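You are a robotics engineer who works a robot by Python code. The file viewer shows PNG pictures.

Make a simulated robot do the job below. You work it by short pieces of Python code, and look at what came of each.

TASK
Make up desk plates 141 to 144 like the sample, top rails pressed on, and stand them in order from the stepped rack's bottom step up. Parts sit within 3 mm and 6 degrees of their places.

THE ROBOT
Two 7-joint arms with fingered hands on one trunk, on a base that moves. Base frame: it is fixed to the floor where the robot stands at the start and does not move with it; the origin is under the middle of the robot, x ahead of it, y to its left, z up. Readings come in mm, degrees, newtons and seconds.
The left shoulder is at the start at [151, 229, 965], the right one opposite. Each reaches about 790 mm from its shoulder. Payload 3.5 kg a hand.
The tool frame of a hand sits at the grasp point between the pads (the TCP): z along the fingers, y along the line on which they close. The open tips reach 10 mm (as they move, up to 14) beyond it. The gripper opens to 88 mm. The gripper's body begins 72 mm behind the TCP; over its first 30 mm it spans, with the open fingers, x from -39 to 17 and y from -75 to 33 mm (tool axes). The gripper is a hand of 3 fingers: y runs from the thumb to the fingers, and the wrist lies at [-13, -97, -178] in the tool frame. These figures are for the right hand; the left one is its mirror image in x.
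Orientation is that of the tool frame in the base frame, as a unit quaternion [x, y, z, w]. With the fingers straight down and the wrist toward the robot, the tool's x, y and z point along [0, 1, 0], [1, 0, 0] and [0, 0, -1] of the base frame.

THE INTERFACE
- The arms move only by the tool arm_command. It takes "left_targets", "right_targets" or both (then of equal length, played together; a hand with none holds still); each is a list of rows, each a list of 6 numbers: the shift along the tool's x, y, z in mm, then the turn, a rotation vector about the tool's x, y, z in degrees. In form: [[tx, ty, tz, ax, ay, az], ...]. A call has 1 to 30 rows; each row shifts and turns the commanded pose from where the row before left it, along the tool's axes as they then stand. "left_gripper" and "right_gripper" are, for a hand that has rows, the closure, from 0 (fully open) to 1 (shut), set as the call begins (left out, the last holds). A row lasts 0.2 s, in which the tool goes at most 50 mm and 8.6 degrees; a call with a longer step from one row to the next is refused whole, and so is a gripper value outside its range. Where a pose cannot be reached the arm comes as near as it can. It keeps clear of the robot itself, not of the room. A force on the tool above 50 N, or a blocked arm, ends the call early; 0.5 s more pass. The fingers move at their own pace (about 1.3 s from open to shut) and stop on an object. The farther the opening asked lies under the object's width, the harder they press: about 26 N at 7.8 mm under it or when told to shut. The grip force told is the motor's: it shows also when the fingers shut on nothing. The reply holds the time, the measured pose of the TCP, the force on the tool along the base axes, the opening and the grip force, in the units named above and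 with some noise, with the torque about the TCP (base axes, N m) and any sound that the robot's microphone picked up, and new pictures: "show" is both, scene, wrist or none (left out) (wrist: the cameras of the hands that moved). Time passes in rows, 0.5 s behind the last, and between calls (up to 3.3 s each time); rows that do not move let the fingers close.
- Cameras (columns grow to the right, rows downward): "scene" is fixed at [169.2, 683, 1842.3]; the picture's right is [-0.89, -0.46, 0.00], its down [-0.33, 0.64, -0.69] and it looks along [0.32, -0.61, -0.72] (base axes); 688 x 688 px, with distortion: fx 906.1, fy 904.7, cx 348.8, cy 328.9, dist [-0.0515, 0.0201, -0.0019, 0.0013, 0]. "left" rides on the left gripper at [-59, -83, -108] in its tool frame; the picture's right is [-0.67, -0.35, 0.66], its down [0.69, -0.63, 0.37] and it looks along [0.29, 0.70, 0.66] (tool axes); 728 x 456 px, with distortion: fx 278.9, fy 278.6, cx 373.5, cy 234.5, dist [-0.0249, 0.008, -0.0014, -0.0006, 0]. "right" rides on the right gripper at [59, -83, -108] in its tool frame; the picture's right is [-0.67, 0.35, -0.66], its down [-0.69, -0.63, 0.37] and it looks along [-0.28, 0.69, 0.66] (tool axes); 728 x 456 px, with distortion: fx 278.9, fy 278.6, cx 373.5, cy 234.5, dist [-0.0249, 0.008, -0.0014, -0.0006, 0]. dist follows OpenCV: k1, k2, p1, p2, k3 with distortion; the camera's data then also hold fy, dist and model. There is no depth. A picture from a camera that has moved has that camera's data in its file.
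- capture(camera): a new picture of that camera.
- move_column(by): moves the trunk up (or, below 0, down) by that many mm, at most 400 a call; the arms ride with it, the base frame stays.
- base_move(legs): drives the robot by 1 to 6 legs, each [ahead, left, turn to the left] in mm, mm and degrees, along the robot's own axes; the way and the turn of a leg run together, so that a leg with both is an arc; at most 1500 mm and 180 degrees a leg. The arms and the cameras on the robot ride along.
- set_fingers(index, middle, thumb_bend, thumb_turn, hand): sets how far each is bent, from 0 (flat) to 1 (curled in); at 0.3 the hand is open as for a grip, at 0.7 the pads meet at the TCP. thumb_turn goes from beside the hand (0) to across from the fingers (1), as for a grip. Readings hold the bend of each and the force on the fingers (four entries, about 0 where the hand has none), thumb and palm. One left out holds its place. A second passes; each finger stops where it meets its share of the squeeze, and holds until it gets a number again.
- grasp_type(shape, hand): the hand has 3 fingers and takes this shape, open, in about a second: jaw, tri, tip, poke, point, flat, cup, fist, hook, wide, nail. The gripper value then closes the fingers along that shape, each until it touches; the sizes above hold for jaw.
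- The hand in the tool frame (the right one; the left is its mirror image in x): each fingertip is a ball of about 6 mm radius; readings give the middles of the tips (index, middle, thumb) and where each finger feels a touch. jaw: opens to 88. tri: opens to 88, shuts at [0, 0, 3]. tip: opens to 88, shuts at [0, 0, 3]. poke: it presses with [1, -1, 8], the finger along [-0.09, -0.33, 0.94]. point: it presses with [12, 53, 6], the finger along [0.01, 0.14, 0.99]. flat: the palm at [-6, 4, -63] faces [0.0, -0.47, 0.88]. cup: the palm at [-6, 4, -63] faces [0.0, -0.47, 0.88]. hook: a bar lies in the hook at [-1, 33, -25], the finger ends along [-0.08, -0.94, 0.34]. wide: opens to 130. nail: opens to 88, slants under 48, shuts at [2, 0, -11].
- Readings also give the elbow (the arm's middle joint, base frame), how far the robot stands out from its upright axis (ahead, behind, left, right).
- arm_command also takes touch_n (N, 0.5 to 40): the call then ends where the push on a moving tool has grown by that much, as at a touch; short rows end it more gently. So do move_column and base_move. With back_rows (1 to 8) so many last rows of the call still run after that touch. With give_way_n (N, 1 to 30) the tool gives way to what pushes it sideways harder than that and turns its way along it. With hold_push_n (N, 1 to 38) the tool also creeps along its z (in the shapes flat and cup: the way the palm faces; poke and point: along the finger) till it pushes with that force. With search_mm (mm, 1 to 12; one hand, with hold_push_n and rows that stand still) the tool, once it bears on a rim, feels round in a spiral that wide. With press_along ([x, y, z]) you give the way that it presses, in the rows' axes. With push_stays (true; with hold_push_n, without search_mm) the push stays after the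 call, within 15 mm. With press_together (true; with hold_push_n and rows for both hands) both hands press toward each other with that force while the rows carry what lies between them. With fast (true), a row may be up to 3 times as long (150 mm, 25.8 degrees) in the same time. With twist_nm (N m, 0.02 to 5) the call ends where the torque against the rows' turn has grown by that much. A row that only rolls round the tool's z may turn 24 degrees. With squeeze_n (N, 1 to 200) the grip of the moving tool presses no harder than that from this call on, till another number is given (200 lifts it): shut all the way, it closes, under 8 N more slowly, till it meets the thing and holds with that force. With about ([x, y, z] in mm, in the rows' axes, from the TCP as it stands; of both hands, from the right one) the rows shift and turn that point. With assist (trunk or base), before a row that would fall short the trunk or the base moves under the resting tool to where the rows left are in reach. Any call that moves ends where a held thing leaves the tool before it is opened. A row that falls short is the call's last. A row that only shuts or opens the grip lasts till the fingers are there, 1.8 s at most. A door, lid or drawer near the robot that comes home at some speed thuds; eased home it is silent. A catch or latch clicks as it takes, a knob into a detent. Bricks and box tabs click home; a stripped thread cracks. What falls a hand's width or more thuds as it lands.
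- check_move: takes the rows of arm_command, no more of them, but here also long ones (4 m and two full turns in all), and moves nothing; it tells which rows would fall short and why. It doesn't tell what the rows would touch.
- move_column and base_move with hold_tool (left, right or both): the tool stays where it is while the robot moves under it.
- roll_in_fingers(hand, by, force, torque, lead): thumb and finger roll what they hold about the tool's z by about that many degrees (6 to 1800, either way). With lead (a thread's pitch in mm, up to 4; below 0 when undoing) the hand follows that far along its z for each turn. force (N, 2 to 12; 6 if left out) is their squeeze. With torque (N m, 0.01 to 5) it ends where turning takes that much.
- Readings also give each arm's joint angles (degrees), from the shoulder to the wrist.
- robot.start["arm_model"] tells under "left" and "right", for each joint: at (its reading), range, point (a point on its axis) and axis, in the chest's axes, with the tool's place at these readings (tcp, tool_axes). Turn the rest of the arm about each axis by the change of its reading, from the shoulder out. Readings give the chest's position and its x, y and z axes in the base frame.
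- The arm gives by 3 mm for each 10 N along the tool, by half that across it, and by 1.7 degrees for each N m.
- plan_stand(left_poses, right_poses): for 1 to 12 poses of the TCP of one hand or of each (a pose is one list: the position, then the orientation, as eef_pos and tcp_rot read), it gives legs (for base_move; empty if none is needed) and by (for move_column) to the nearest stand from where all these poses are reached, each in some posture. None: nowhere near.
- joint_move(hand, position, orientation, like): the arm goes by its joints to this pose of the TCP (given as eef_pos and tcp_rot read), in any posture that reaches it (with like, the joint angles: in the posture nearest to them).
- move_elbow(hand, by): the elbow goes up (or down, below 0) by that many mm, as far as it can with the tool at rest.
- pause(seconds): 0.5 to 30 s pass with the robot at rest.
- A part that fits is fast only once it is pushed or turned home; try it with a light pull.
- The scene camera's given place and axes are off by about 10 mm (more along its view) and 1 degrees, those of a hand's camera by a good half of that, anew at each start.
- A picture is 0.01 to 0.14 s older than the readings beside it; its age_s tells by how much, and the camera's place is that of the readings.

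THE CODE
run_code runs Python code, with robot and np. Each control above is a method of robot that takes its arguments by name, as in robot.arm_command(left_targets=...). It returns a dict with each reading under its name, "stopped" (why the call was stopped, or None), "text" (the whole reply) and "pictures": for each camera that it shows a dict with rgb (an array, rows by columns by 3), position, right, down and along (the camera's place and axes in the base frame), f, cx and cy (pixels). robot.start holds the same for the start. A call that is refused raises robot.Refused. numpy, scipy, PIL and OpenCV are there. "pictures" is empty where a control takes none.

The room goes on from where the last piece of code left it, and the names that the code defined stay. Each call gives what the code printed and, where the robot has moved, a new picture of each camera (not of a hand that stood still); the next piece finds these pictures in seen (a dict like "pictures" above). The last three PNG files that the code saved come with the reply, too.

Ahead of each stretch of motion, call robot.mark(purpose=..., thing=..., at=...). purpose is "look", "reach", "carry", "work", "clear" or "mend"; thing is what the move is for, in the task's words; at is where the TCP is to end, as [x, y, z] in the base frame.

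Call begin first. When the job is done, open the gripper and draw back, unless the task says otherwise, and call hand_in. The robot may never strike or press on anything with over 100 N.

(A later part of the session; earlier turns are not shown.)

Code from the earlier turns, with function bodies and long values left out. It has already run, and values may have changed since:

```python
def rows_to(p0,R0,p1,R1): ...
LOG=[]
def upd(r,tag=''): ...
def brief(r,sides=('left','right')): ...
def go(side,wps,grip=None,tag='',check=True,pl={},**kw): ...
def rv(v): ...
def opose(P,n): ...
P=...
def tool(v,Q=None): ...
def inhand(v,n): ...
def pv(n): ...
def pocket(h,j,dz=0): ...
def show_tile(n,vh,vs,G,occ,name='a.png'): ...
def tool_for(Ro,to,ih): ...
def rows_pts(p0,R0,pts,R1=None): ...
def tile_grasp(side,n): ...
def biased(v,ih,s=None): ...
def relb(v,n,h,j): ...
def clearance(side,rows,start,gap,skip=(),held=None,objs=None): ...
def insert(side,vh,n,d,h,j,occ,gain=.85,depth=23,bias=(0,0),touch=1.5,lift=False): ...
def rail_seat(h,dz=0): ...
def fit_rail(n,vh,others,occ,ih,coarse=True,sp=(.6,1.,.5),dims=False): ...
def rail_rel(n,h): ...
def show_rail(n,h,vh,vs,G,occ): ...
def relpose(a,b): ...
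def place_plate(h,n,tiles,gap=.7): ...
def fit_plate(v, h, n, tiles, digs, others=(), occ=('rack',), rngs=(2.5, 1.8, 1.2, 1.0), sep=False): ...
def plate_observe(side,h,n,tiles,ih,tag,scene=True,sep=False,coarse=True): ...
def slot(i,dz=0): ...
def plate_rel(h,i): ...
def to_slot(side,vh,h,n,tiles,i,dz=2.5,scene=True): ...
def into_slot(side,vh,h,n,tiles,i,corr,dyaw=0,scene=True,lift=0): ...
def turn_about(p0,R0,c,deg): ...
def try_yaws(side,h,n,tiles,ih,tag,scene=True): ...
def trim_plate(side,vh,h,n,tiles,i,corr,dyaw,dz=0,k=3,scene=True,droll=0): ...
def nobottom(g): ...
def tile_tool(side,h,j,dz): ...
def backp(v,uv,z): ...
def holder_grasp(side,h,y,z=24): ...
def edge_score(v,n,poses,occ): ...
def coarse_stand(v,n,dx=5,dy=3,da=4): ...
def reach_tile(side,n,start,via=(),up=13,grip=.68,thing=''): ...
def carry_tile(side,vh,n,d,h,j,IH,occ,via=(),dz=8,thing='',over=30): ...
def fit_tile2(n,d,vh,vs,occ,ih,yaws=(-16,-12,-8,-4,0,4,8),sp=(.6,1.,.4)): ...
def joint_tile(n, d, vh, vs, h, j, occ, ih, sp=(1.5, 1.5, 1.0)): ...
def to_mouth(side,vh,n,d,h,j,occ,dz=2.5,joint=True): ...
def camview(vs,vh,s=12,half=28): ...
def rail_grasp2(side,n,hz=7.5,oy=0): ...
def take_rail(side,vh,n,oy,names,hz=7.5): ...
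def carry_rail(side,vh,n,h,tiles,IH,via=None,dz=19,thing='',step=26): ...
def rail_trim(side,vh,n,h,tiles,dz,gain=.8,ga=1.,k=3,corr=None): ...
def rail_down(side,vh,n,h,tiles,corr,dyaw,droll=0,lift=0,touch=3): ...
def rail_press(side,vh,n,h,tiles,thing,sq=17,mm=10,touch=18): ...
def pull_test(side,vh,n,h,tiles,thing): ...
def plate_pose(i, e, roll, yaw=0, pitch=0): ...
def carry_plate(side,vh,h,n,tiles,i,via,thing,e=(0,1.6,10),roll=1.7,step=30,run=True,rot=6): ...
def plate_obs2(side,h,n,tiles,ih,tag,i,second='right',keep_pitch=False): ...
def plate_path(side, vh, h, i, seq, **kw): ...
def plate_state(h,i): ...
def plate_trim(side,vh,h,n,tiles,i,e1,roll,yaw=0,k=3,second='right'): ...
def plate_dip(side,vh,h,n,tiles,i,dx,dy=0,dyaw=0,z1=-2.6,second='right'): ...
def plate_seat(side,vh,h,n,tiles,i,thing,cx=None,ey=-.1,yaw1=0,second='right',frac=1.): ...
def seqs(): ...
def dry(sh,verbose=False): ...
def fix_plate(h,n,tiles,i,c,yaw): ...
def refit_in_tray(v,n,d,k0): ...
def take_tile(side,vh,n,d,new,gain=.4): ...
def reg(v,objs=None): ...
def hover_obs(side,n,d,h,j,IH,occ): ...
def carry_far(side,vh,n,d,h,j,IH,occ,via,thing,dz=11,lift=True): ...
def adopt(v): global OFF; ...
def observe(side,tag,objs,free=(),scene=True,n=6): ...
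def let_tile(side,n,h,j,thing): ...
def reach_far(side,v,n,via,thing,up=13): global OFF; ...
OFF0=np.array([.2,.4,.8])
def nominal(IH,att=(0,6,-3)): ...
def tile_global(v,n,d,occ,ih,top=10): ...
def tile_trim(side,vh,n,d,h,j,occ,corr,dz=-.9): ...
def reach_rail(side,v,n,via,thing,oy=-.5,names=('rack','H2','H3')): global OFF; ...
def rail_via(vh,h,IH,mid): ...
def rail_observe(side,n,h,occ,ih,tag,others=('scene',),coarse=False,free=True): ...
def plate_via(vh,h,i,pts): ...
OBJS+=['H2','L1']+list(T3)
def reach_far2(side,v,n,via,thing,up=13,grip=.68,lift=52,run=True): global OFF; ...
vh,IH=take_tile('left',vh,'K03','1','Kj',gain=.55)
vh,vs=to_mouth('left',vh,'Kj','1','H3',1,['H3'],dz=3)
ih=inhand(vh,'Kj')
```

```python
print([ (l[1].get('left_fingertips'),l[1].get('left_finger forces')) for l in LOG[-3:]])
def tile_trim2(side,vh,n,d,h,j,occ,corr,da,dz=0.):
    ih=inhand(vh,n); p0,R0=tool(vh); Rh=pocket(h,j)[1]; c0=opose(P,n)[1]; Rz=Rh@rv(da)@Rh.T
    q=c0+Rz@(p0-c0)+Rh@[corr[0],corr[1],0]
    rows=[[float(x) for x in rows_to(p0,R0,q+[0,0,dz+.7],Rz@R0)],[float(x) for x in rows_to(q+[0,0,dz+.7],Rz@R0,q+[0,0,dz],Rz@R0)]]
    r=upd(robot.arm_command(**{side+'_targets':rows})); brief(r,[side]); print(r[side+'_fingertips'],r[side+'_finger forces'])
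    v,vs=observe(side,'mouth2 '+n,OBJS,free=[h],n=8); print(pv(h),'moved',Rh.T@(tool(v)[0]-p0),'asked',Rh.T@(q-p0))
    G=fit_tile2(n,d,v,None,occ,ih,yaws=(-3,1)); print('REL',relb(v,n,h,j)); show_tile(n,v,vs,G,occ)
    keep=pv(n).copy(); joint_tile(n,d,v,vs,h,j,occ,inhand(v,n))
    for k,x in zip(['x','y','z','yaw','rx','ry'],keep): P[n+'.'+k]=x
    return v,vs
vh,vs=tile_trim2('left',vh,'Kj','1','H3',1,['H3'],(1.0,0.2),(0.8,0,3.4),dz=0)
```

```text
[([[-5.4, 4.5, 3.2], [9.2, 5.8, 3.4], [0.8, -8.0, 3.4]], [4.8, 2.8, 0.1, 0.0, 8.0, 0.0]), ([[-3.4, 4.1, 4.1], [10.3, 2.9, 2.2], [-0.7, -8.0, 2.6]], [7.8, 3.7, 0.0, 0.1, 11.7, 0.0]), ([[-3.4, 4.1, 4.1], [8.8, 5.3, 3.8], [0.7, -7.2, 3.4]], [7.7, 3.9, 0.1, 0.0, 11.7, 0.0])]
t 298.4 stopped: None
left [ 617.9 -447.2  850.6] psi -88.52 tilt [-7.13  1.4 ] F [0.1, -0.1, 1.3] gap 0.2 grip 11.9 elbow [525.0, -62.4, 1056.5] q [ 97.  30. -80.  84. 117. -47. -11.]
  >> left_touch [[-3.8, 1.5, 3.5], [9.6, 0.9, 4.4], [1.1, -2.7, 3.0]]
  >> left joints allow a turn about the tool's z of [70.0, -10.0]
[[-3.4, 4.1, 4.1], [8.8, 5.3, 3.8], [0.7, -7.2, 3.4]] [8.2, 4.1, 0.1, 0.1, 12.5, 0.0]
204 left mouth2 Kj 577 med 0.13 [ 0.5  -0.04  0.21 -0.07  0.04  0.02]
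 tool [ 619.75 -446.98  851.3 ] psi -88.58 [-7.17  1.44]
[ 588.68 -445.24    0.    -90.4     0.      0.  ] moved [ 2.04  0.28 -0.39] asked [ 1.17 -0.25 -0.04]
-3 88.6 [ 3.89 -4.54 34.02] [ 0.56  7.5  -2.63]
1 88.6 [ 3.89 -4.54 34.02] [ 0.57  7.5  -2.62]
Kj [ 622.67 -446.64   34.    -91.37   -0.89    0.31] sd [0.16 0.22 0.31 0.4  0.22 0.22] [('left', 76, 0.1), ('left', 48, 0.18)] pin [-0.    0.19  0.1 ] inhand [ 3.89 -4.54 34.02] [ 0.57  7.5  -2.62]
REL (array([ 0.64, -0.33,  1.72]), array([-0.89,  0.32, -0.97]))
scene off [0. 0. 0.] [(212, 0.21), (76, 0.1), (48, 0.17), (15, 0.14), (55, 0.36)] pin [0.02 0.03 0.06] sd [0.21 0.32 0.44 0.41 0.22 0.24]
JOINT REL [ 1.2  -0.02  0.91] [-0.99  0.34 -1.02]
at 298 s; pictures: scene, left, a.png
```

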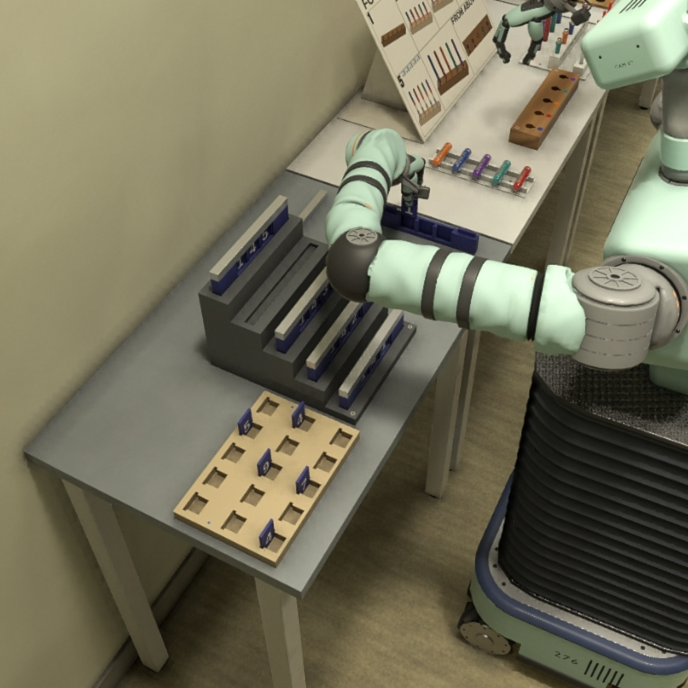

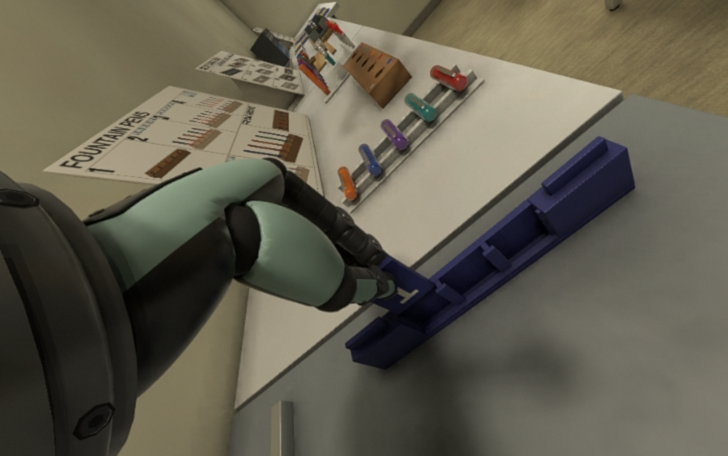

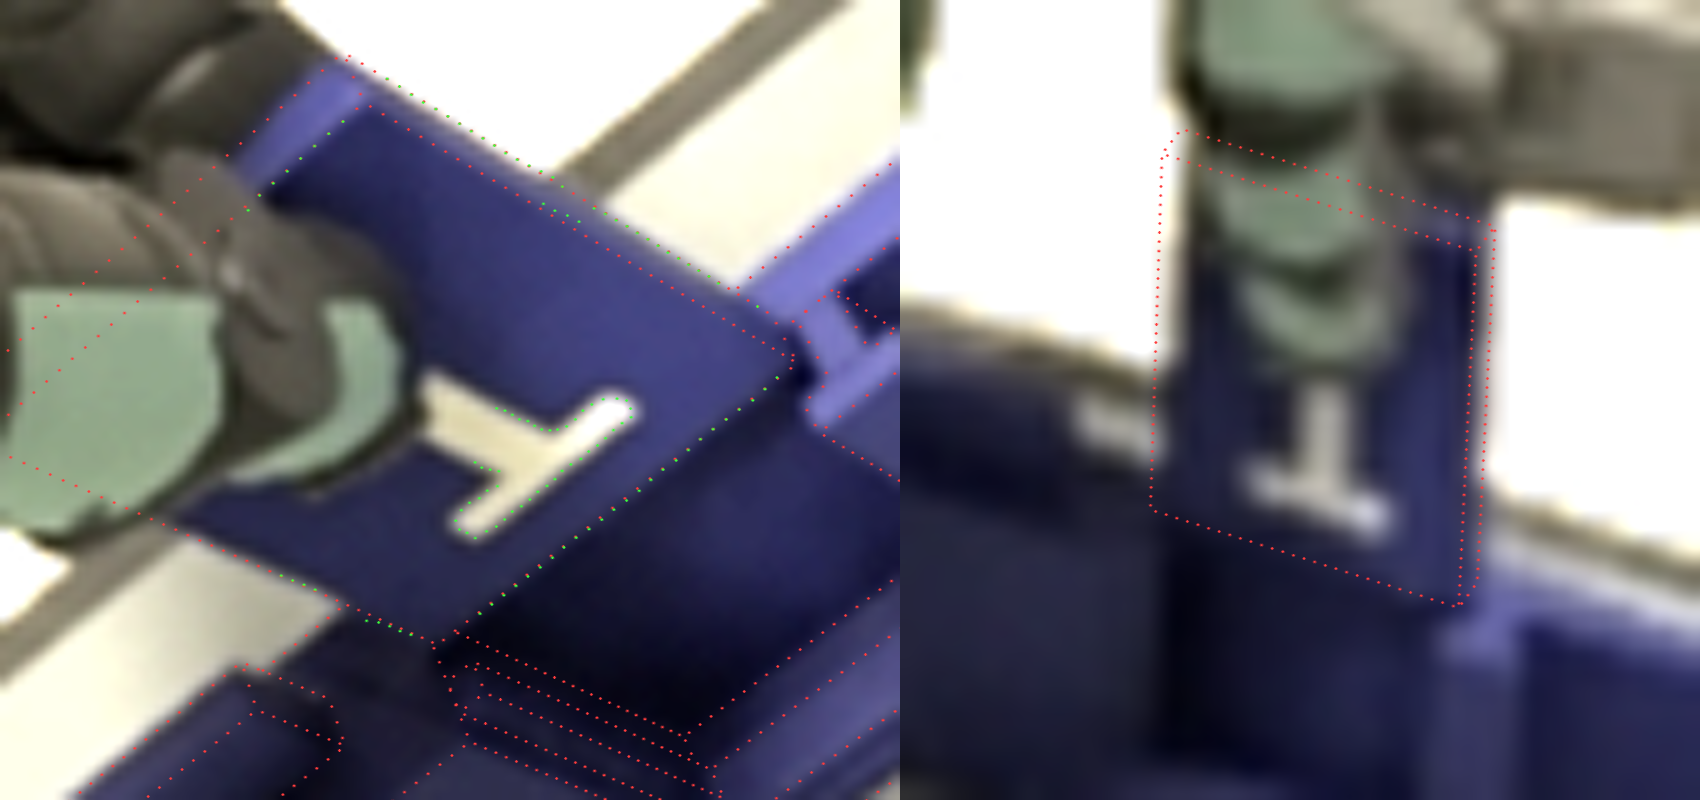

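```python
r,vh=insert('left',vh,'Kj','1','H3',1,['H3'],gain=.7,depth=22)
```

```text
t 301.0 stopped: None
left [ 619.9 -446.   827.5] psi -87.60 tilt [-7.37  1.34] F [-0.6, 0.9, 0.2] gap 0.2 grip 11.8 elbow [524.1, -59.0, 1044.7] q [ 95.  30. -81.  84. 114. -44. -11.]
  >> left_touch [[-3.6, 1.2, 3.2], [9.0, 1.0, 4.3], [0.5, -2.2, 2.2]]
  >> left joints allow a turn about the tool's z of [70.0, -10.0]
206 left in Kj 538 med 0.15 [-0.31 -0.1  -0.12 -0.07  0.03 -0.03]
 tool [ 620.79 -446.39  827.42] psi -87.67 [-7.43  1.34]
[ 589.22 -445.61    0.    -90.38    0.      0.  ]
Kj [ 623.44 -446.22   10.01  -88.57   -0.9    -0.16] sd [0.19 0.22 0.28 0.84 0.25 0.37] [('left', 32, 0.2), ('left', 51, 0.18)] pin [-0.26 -0.09  0.1 ] inhand [ 3.63 -4.48 34.15] [ 0.69  7.23 -0.74]
REL (array([ -0.14,  -0.11, -22.26]), array([-0.89, -0.17,  1.81]))
at 301 s; pictures: scene, left, a.png
```

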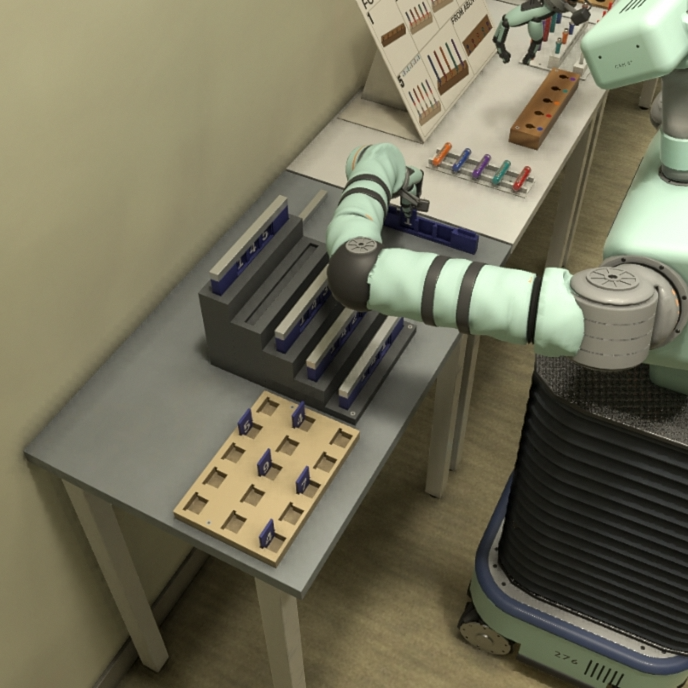

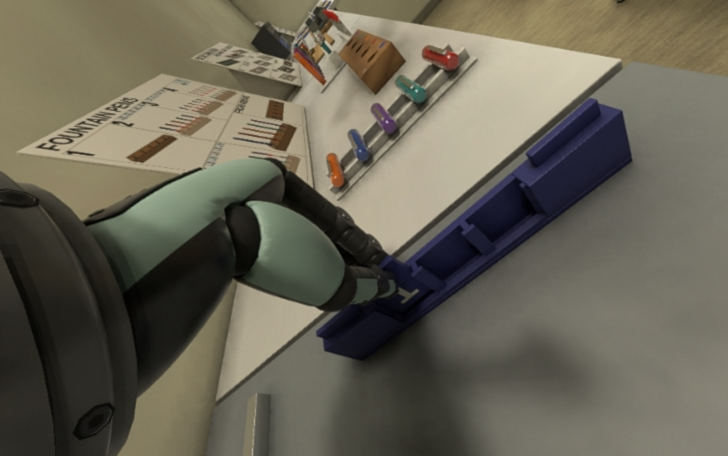

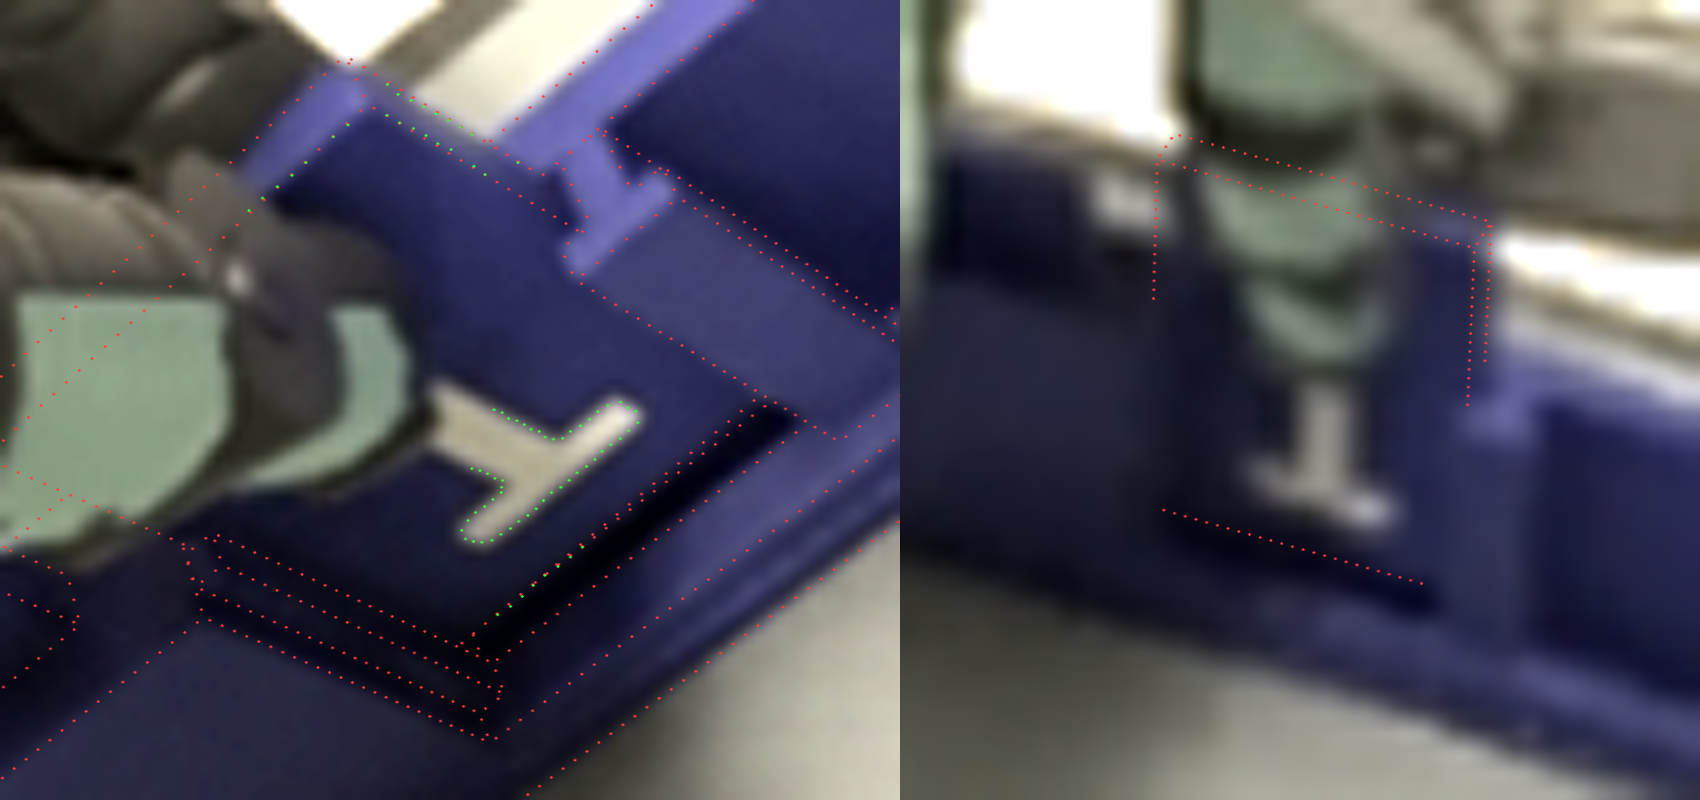

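```python
v=let_tile('left','Kj','H3',1,"tile '1' in plate 144")
via=[((588,-270,936),.28,60),((588,8,938),.96,45)]
reach_far2('left',v,'K10',via,"first tile '4' for plate 144",run=False)
```

```text
t 302.5 stopped: None
left [ 620.  -446.   827.7] psi -87.60 tilt [-7.37  1.34] F [0.0, -0.5, 0.2] gap 26.0 grip 0.1 elbow [524.1, -59.0, 1044.7] q [ 95.  30. -81.  84. 114. -44. -11.]
  >> left_mean force [0.2, 0.04, 0.34]
  >> right_mean force [-0.04, 0.17, -0.1]
  >> left joints allow a turn about the tool's z of [70.0, -10.0]
208 left released Kj 524 med 0.14 [-0.5   0.01  0.06 -0.08 -0.01  0.01]
 tool [ 620.54 -446.34  827.68] psi -87.63 [-7.43  1.29]
[ 589.12 -445.55    0.    -90.27    0.      0.  ]
clear []
18 every row is in reach
left fingertips at the last pose, as now bent (base frame): [[607.0, 10.0, 835.0], [607.0, 24.0, 835.0], [566.0, 13.0, 831.0]] [(26.7, 'Kj', 'hand', 0, 10), (28.5, 'L1', 'hand', 7, 5), (33.6, 'H3', 'hand', 0, 5)]
at 302 s; pictures: scene, left, b.png
```

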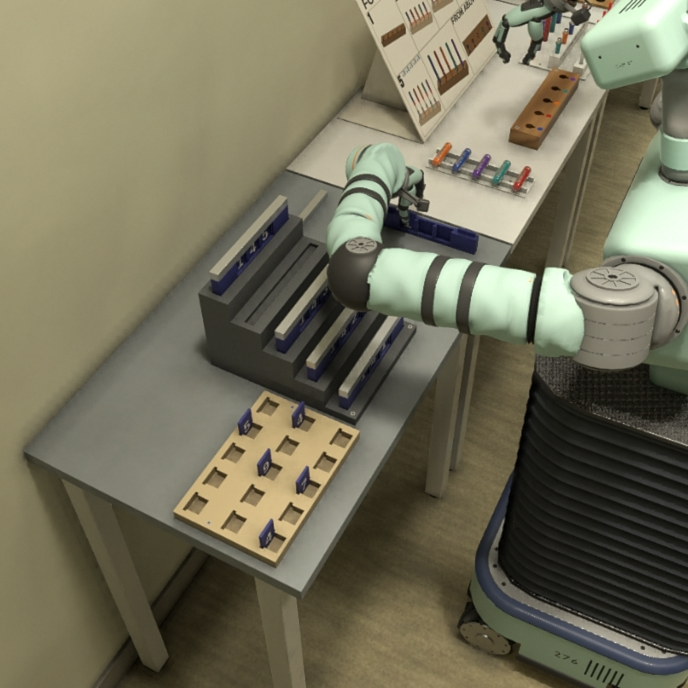

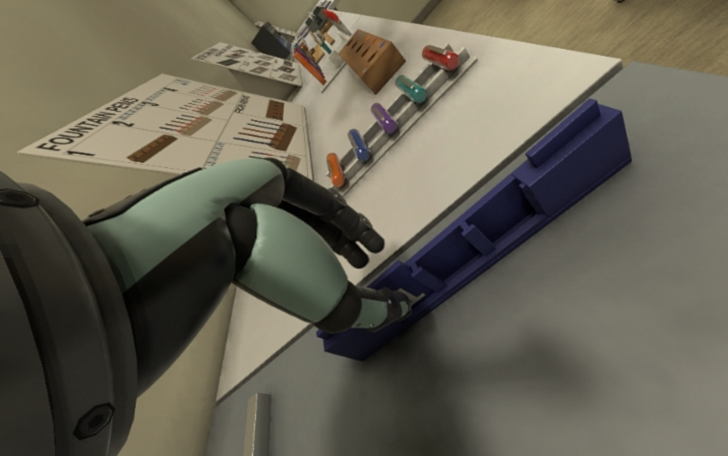

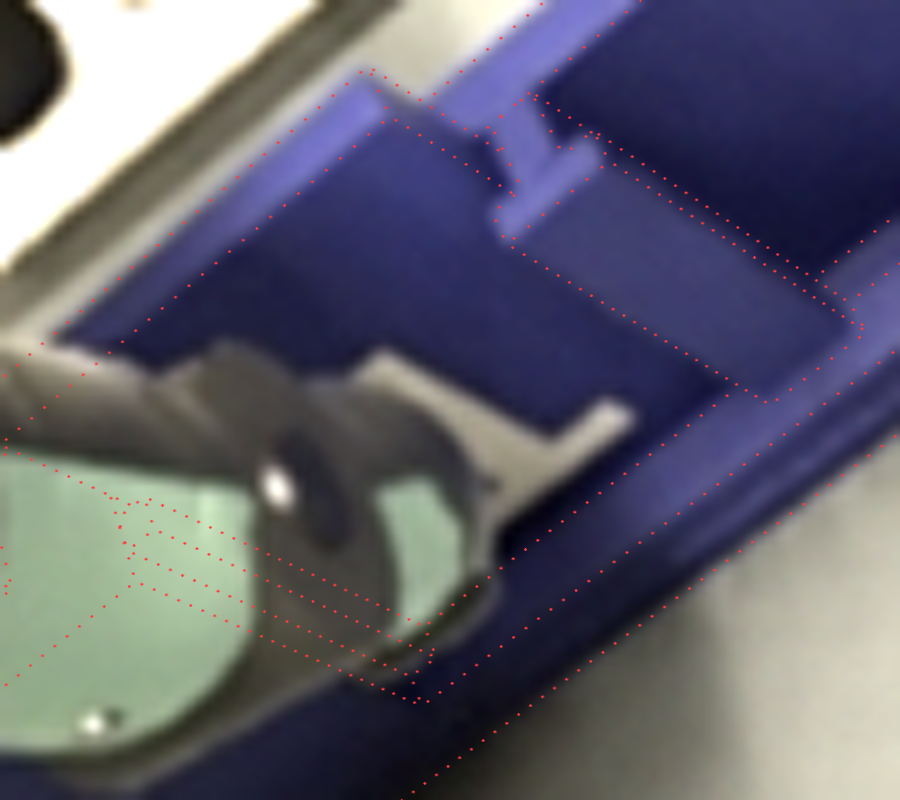

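```python
vh=reach_far2('left',v,'K10',via,"first tile '4' for plate 144",grip=.69)
```

```text
clear []
18 every row is in reach
left fingertips at the last pose, as now bent (base frame): [[607.0, 10.0, 835.0], [607.0, 24.0, 835.0], [566.0, 13.0, 831.0]] [(26.7, 'Kj', 'hand', 0, 10), (28.5, 'L1', 'hand', 7, 5), (33.6, 'H3', 'hand', 0, 5)]
t 306.6 stopped: None
left [589.   15.1 835.9] psi 2.61 tilt [ 0.07 -6.56] F [-0.1, -0.6, -0.5] gap 26.0 grip 0.1 elbow [290.4, 197.5, 1145.8] q [  93.  104. -103.  135.   45.  -52.  100.]
  >> left joints allow a turn about the tool's z of [20.0, -50.0]
209 left pre K10 1753 med 0.21 [-0.59 -0.83 -0.09  0.05  0.18 -0.09]
 tool [587.76  14.66 835.52] psi 2.40 [ 0.13 -6.39]
209 left pre K10 1660 med 0.19 [-0.59 -0.82 -0.14  0.04  0.17 -0.07]
 tool [587.74  14.7  835.48] psi 2.42 [ 0.13 -6.4 ]
[588.43  15.81   5.    -0.89   0.    -0.26] err [-1.84  0.34 12.64]
at 307 s; pictures: scene, left, a.png
```

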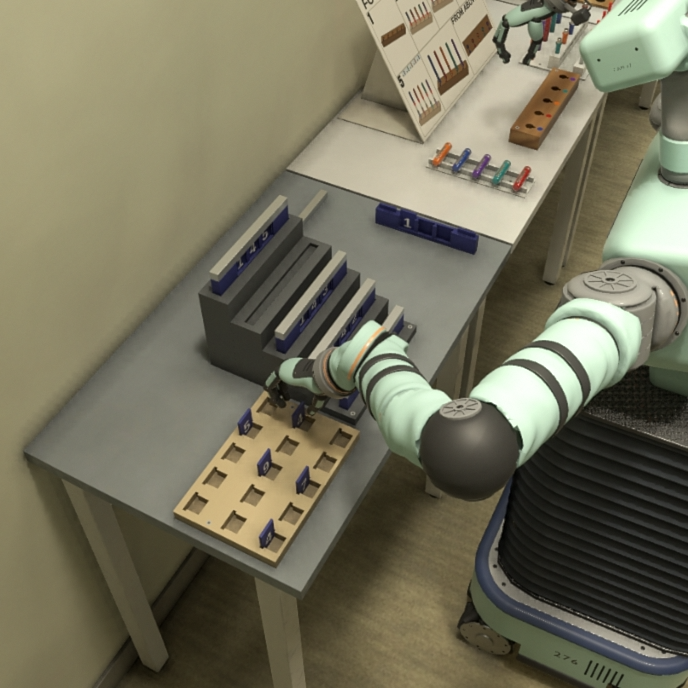

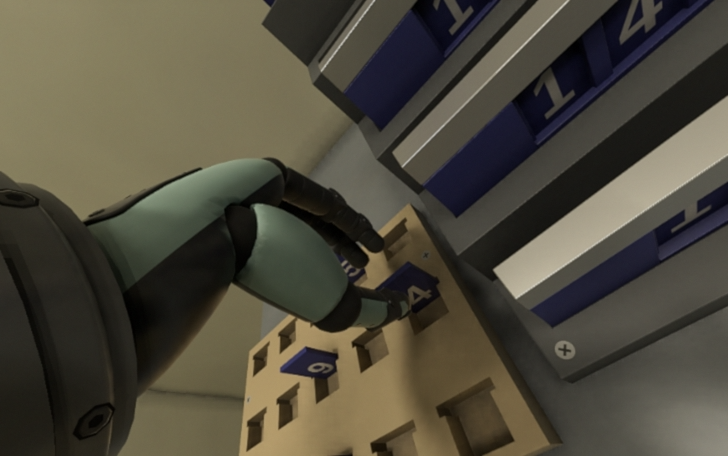

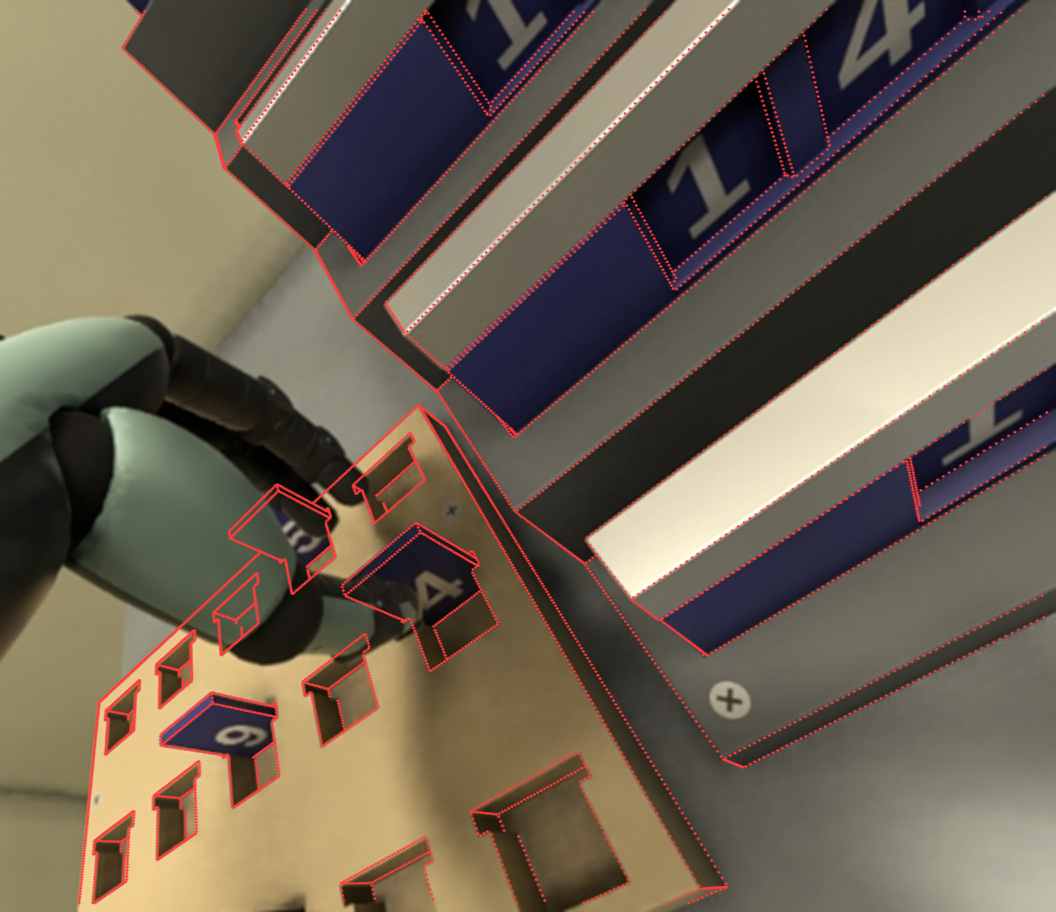

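```python
pg,Rg=tile_grasp('left','K10'); o=clearance('left',rows_pts(*tool(vh),[pg]),tool(vh),28,skip=('K10',)); print(o[:3])
assert o[0][0]>5
vh,IH=take_tile('left',vh,'K10','4','Kk',gain=.5)
```

```text
clear [(11.8, 'tray', 'hand', 0, 10)]
[(11.8, 'tray', 'hand', 0, 10), (26.8, 'rack', 'hand', 0, 3), (33.3, 'K21', 'hand', 0, 6)]
t 308.1 stopped: None
left [587.7  13.4 823.8] psi 2.36 tilt [ 0.14 -6.65] F [0.1, 0.5, 0.5] gap 26.0 grip 0.0 elbow [297.4, 197.3, 1140.7] q [  91.  102. -103.  135.   42.  -52.  103.]
  >> left joints allow a turn about the tool's z of [20.0, -50.0]
t 309.7 stopped: None
left [587.8  13.5 823.7] psi 2.36 tilt [ 0.13 -6.49] F [0.1, -0.1, -0.3] gap 0.0 grip 12.2 elbow [297.4, 197.3, 1140.7] q [  91.  102. -103.  135.   42.  -52.  103.]
  >> left_mean force [0.02, -0.11, 0.13]
  >> left_touch [[-5.0, 0.6, 3.6], [8.1, 2.0, 1.9], [-0.1, -3.4, 3.4]]
  >> right_mean force [0.31, -0.17, -0.14]
  >> left joints allow a turn about the tool's z of [20.0, -50.0]
[[-4.5, 4.5, 3.6], [8.9, 5.4, 3.2], [-0.2, -6.9, 1.7]] [7.5, 4.1, 0.0, 0.1, 11.4, 0.1]
210 left grip K10 1957 med 0.17 [ 0.73  0.5  -0.01 -0.04  0.13  0.05]
 tool [588.09  13.5  823.83] psi 2.41 [ 0.11 -6.36]
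[(100, -4), (100, -2), (100, 0), (100, 2), (100, 4), (63, 6)]
Kk [588.57  16.17   5.05  -0.59   0.23   0.05] sd [0.14 0.14 0.18 0.48 0.26 0.25] [('left', 52, 0.05), ('left', 67, 0.13)] pin [ 0.22  0.19 -0.03] inhand [ 2.75 -3.39 35.74] [ 0.22  6.4  -3.  ]
at 310 s; pictures: scene, left, a.png
```

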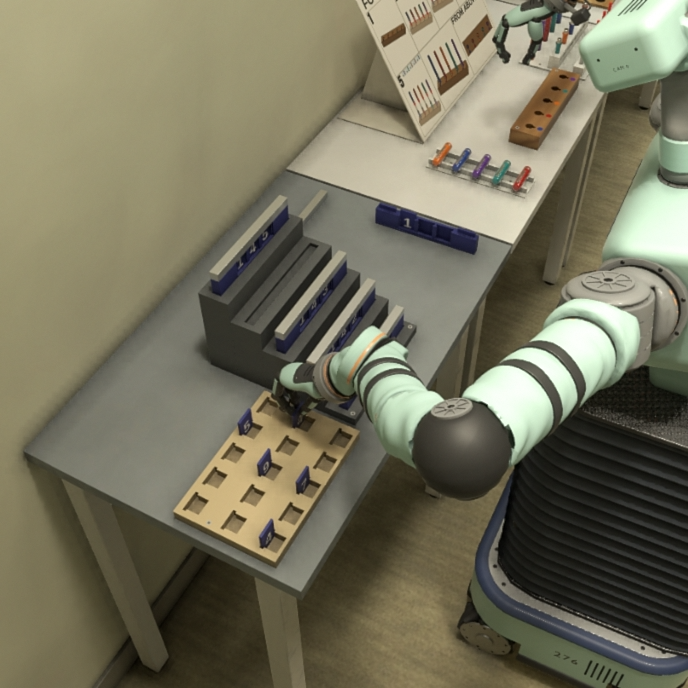

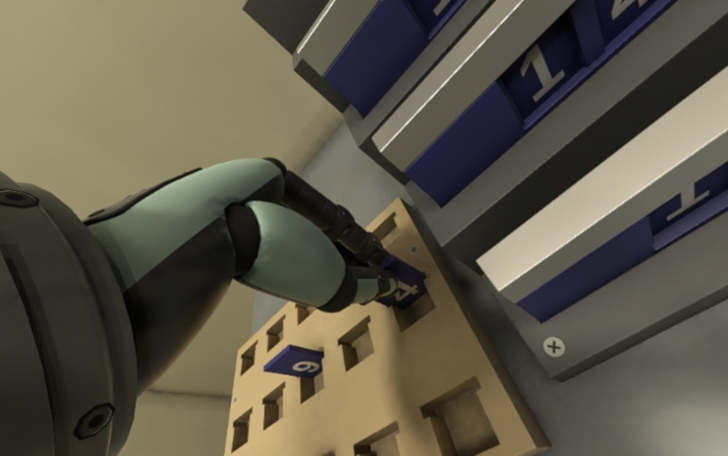

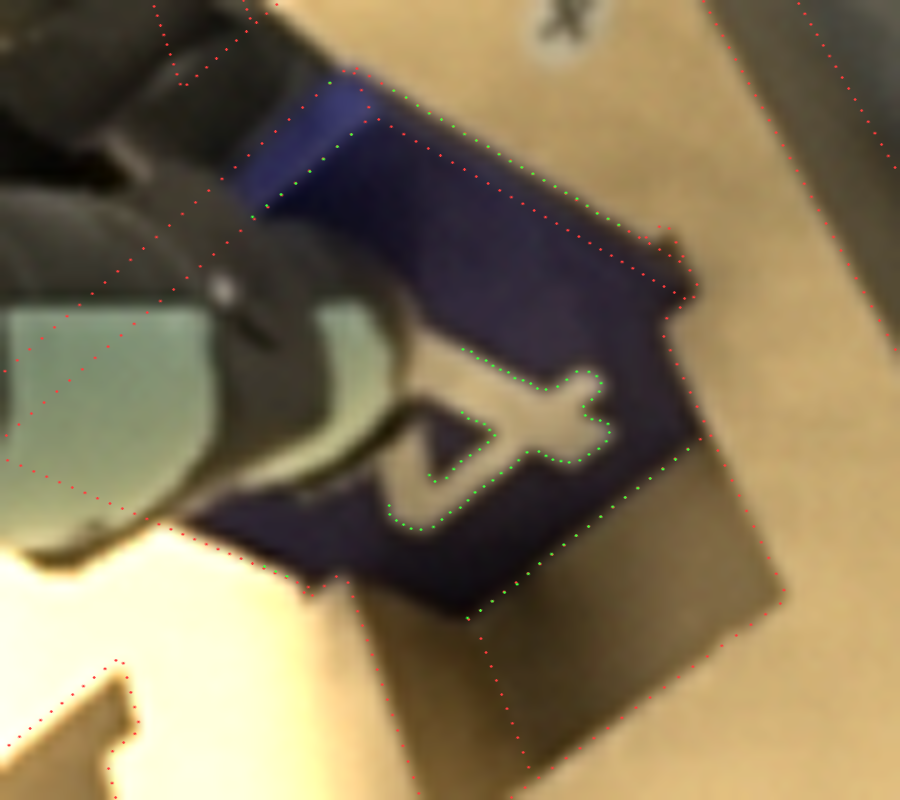

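```python
OFF=OFF0.copy()
vh,vs=carry_far('left',vh,'Kk','4','H3',0,nominal(IH,(0,6.4,-3)),['H3','Kj'],[((586,14,950),.03,42),((586,-275,946),.72,60)],"first tile '4' into the holder of plate 144",dz=12); adopt(vh)
```

```text
clear []
t 314.7 stopped: None
left [ 590.  -446.4  865.9] psi -86.87 tilt [-6.43  0.28] F [-1.1, -0.9, -0.1] gap 0.0 grip 12.1 elbow [522.1, -52.2, 1085.1] q [102.  34. -84.  95. 109. -42.   2.]
  >> left_touch [[-1.9, -0.4, 3.0], [9.6, 0.3, 2.8], [1.2, -4.6, 2.4]]
  >> left joints allow a turn about the tool's z of [110.0, -10.0]
[9.2, 3.4, 0.0, 0.0, 12.4, 0.0] 20
211 left hover Kk 521 med 0.12 [ 0.1  -0.19 -1.    0.01 -0.03 -0.02]
 tool [ 590.01 -445.9   865.13] psi -86.97 [-6.41  0.25]
[ 589.12 -445.59    0.    -90.28    0.      0.  ] reading [ 590.  -446.4  865.9]
-4 43.7 [ 4.57  0.03 35.92] [ 4.11  0.59 -3.18]
0 94.1 [ 4.83 -3.94 35.74] [ 2.11  5.37 -1.27]
4 44.2 [ 4.59  0.02 35.93] [ 4.09  0.51 -2.81]
Kk [ 594.47 -445.73   46.25  -88.18    1.6    -1.01] sd [0.17 0.24 0.31 0.44 0.21 0.29] [('left', 57, 0.06), ('left', 71, 0.17)] pin [ 1.06 -1.15 -0.04] inhand [ 4.83 -3.94 35.74] [ 2.11  5.37 -1.27]
REL (array([-0.39,  4.96, 13.97]), array([ 1.62, -0.98,  2.11]))
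at 315 s; pictures: scene, left, a.png
```

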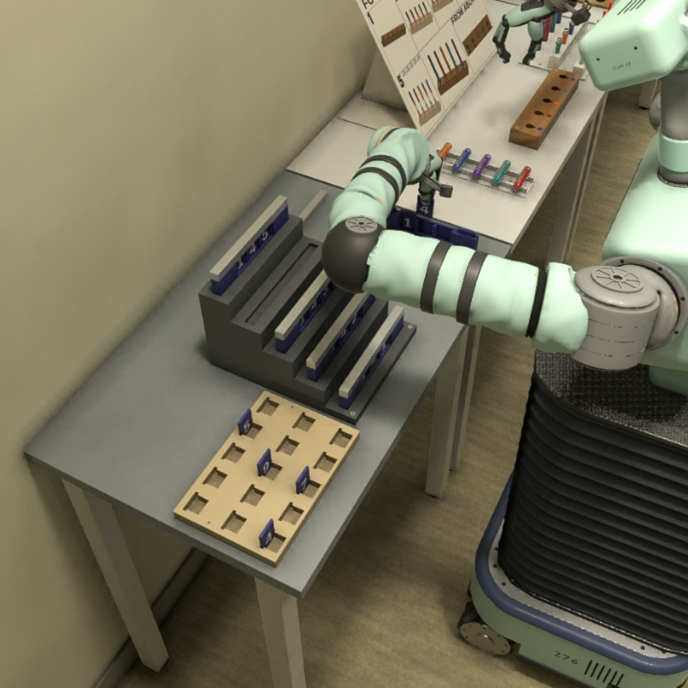

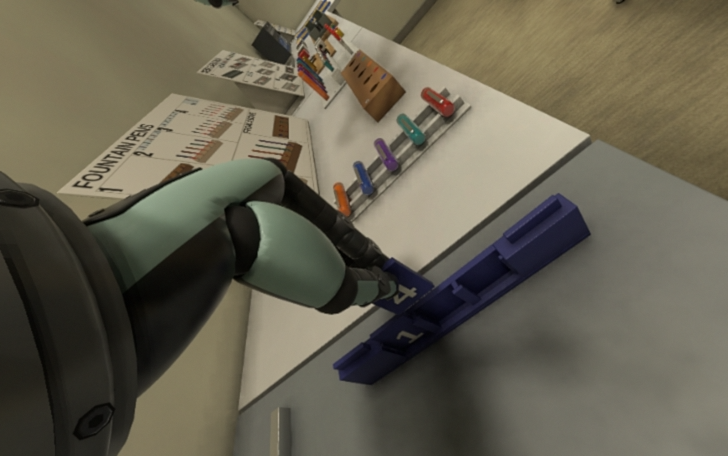

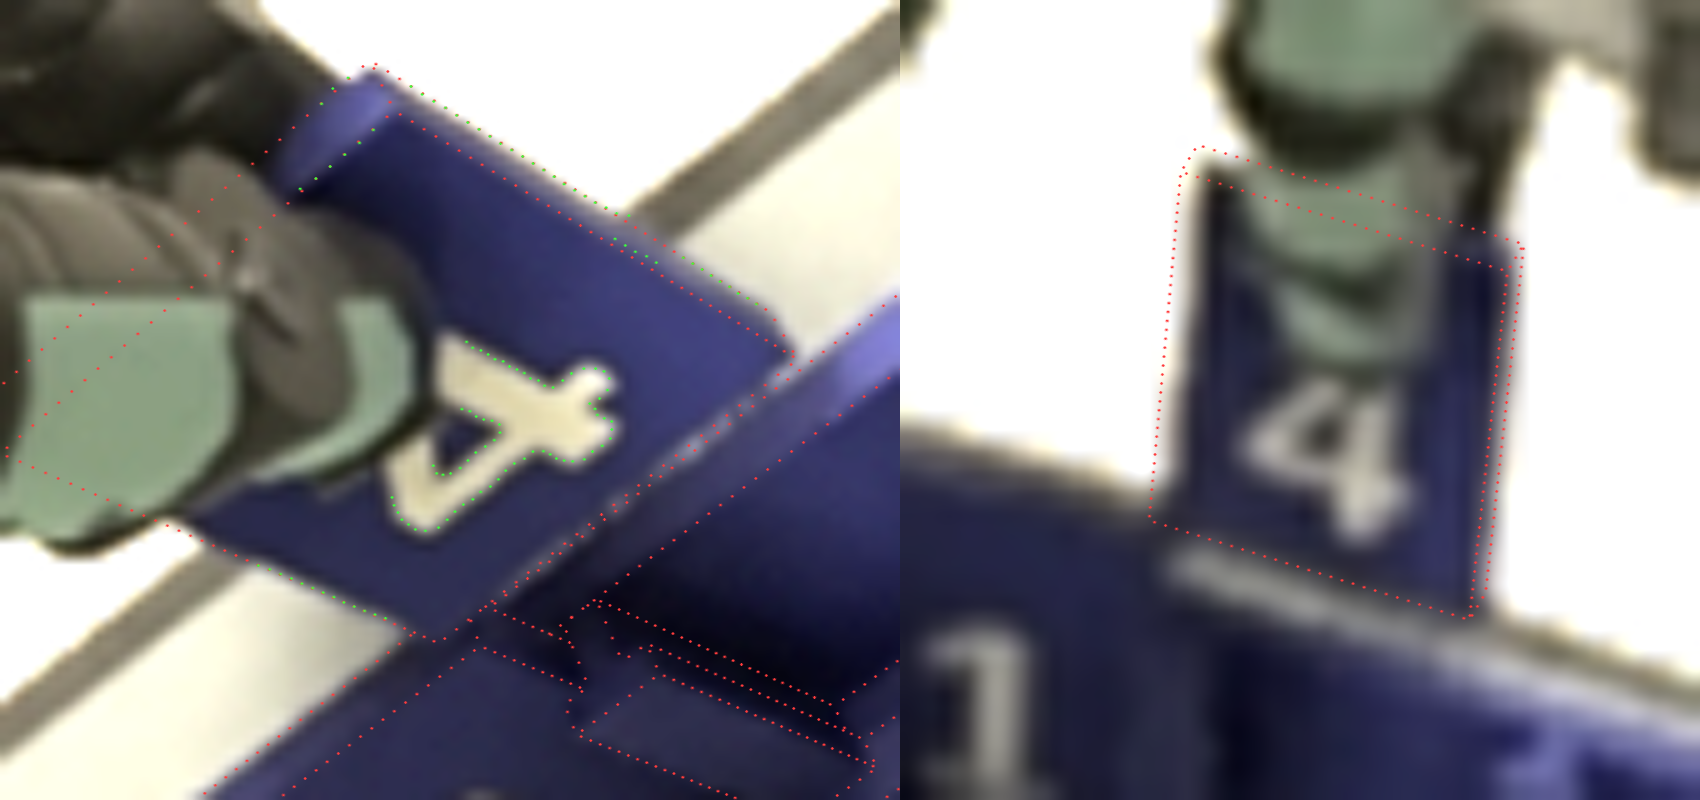

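```python
def to_mouth2(side,vh,n,d,h,j,occ,dz=3,bias=(0,0)):
    ih=inhand(vh,n); e,a=relb(vh,n,h,j); pk,Rh=pocket(h,j,dz); pk=pk+Rh@[bias[0],bias[1],0]; pt,Rt=tool_for(Rh,pk,biased(vh,ih))
    r=go(side,[(pt+[0,0,(e[2]-dz)*.8],Rt,3.5),(pt,Rt)],pl=dict(start=tool(vh),n=4)); print(r[side+'_fingertips'],r[side+'_finger forces'])
    v,vs=observe(side,'mouth '+n,OBJS,free=[h],n=8); print(pv(h),'arm err',Rh.T@(tool(v)[0]-pt))
    G=fit_tile2(n,d,v,None,occ,ih,yaws=(-3,0,3)); print('REL',relb(v,n,h,j)); show_tile(n,v,vs,G,occ)
    keep=pv(n).copy(); joint_tile(n,d,v,vs,h,j,occ,inhand(v,n))
    for k,x in zip(['x','y','z','yaw','rx','ry'],keep): P[n+'.'+k]=x
    return v,vs
vh,vs=to_mouth2('left',vh,'Kk','4','H3',0,['H3','Kj'],dz=3.3,bias=(0.3,0.2))
```

```text
t 315.9 stopped: None
left [ 584.3 -447.1  855.5] psi -89.10 tilt [-5.29  2.02] F [-0.2, -0.1, 0.0] gap 0.0 grip 11.7 elbow [525.5, -59.3, 1075.3] q [100.  32. -83.  92. 113. -45.  -2.]
  >> left_touch [[-2.9, 0.0, 2.7], [9.5, 0.3, 3.5], [1.0, -4.3, 3.1]]
  >> left joints allow a turn about the tool's z of [100.0, -10.0]
[[-3.0, 2.8, 2.7], [8.9, 4.6, 2.9], [1.5, -7.7, 1.9]] [9.4, 3.5, 0.0, 0.0, 12.4, 0.0]
213 left mouth Kk 508 med 0.12 [ 0.91  0.05 -0.32  0.03 -0.07  0.08]
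 tool [ 585.37 -446.58  854.  ] psi -89.07 [-5.24  1.95]
[ 588.9  -445.48    0.    -90.29    0.      0.  ] arm err [-0.45 -0.84 -0.54]
-3 106.5 [ 4.8  -4.08 35.73] [ 2.12  5.59 -1.26]
0 106.5 [ 4.8  -4.08 35.73] [ 2.12  5.59 -1.26]
3 106.5 [ 4.8  -4.08 35.73] [ 2.12  5.59 -1.26]
Kk [ 588.89 -445.72   35.02  -90.42    0.14    0.36] sd [0.15 0.21 0.3  0.34 0.22 0.21] [('left', 75, 0.08), ('left', 71, 0.19)] pin [-0.03 -0.01  0.  ] inhand [ 4.8  -4.08 35.73] [ 2.12  5.59 -1.26]
REL (array([-0.26, -0.36,  2.77]), array([ 0.15,  0.36, -0.12]))
scene off [0. 0. 0.] [(135, 0.32), (75, 0.07), (71, 0.19), (29, 0.19), (79, 0.14)] pin [-0.03 -0.06 -0.1 ] sd [0.17 0.24 0.35 0.35 0.22 0.22]
JOINT REL [ 0.19 -0.06  2.08] [ 0.11  0.34 -0.22]
at 316 s; pictures: scene, left, a.png
```

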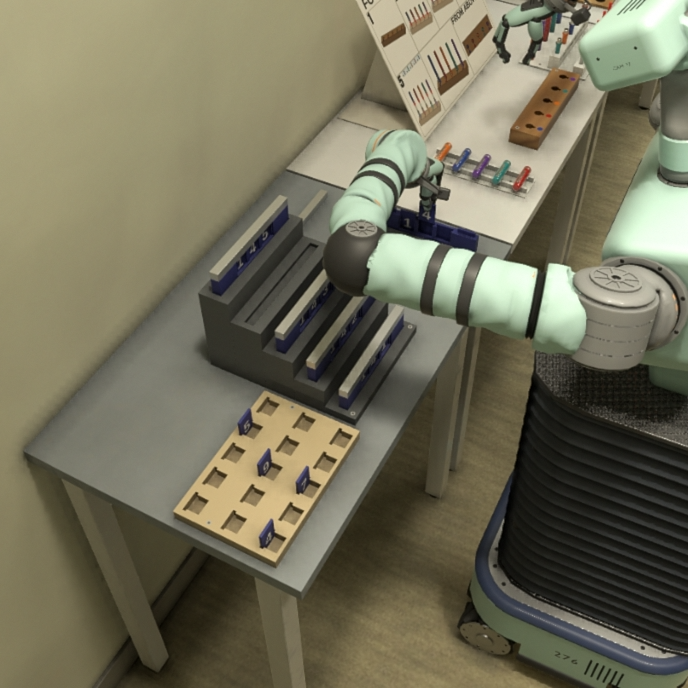

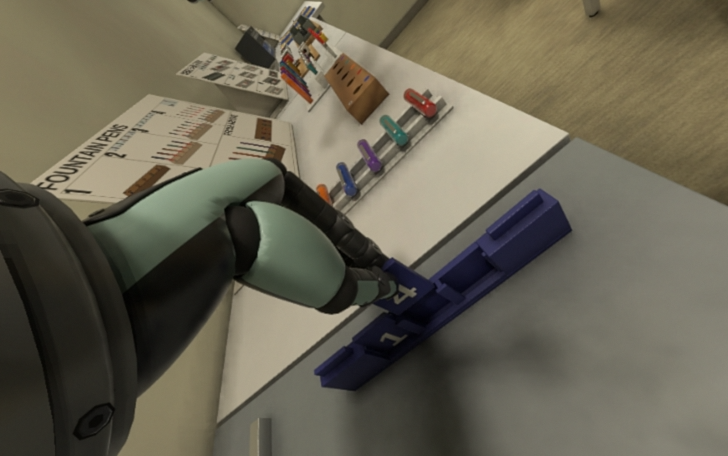

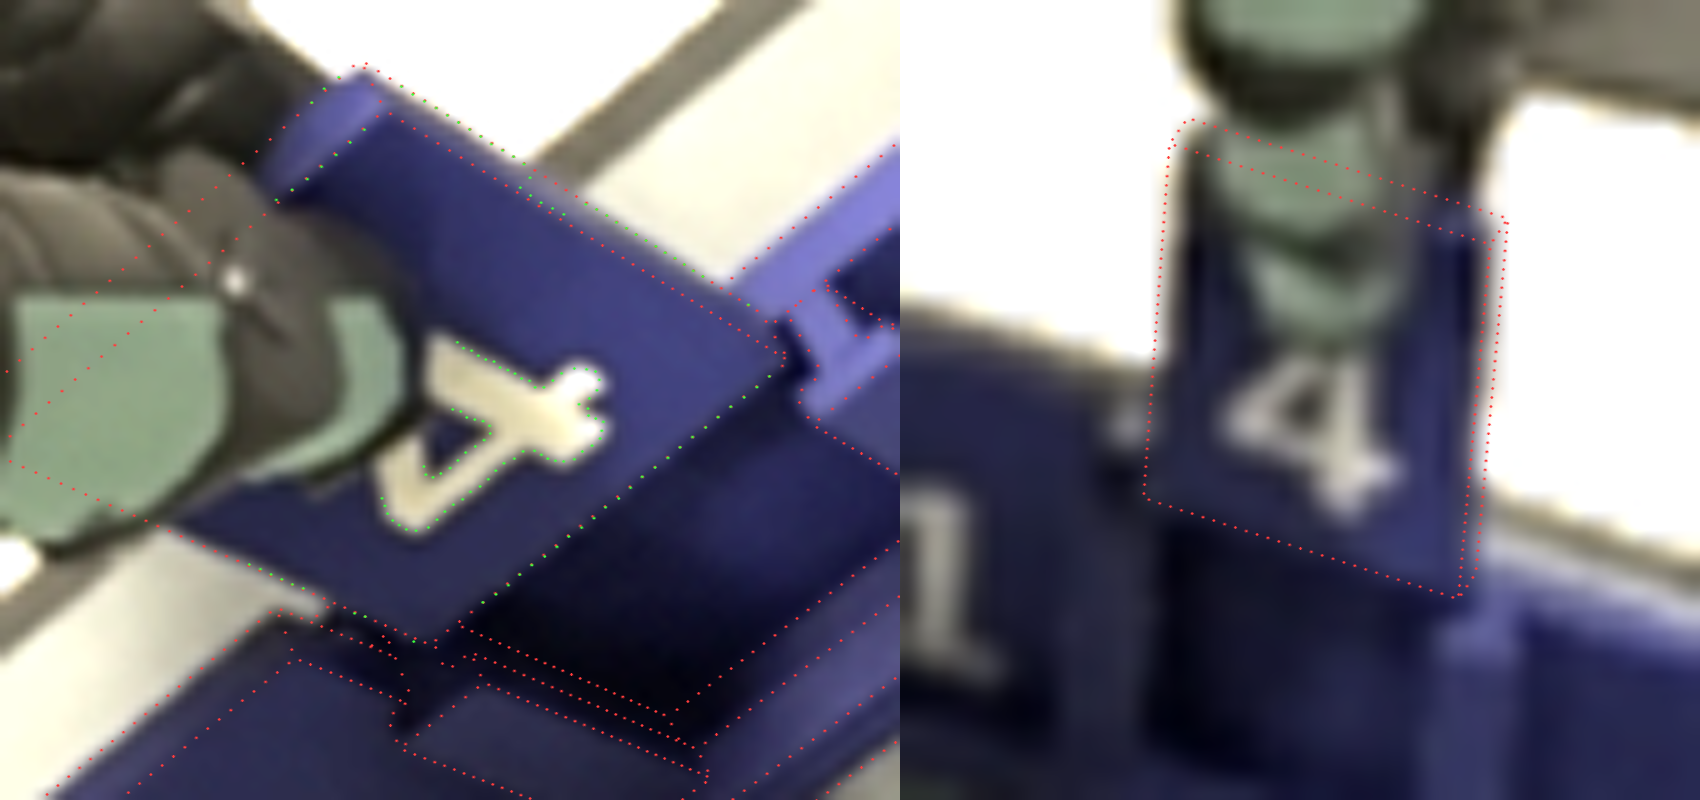

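```python
r,vh=insert('left',vh,'Kk','4','H3',0,['H3','Kj'],gain=.2,depth=22.5)
```

```text
t 318.8 stopped: None
left [ 585.  -446.1  829.3] psi -89.11 tilt [-5.29  1.91] F [0.2, 0.1, 0.5] gap 0.0 grip 11.6 elbow [525.7, -59.7, 1054.8] q [ 98.  31. -84.  91. 110. -43.  -3.]
  >> left_touch [[-1.7, -0.1, 2.7], [8.9, 0.6, 3.2], [0.5, -4.4, 3.2]]
  >> left joints allow a turn about the tool's z of [90.0, -10.0]
215 left in Kk 505 med 0.15 [-0.43 -0.02  0.45  0.03  0.01 -0.03]
 tool [ 586.46 -446.46  828.7 ] psi -89.17 [-5.25  1.98]
[ 589.62 -445.19    0.    -90.37    0.      0.  ]
Kk [ 590.1  -445.66    9.76  -90.23    0.48    0.2 ] sd [0.18 0.2  0.29 0.55 0.27 0.25] [('left', 43, 0.14), ('left', 71, 0.17)] pin [-0.07 -0.04 -0.04] inhand [ 4.94 -4.02 35.69] [ 2.49  5.43 -0.98]
REL (array([ -0.05,   0.14, -22.49]), array([0.48, 0.2 , 0.14]))
at 319 s; pictures: scene, left, a.png
```

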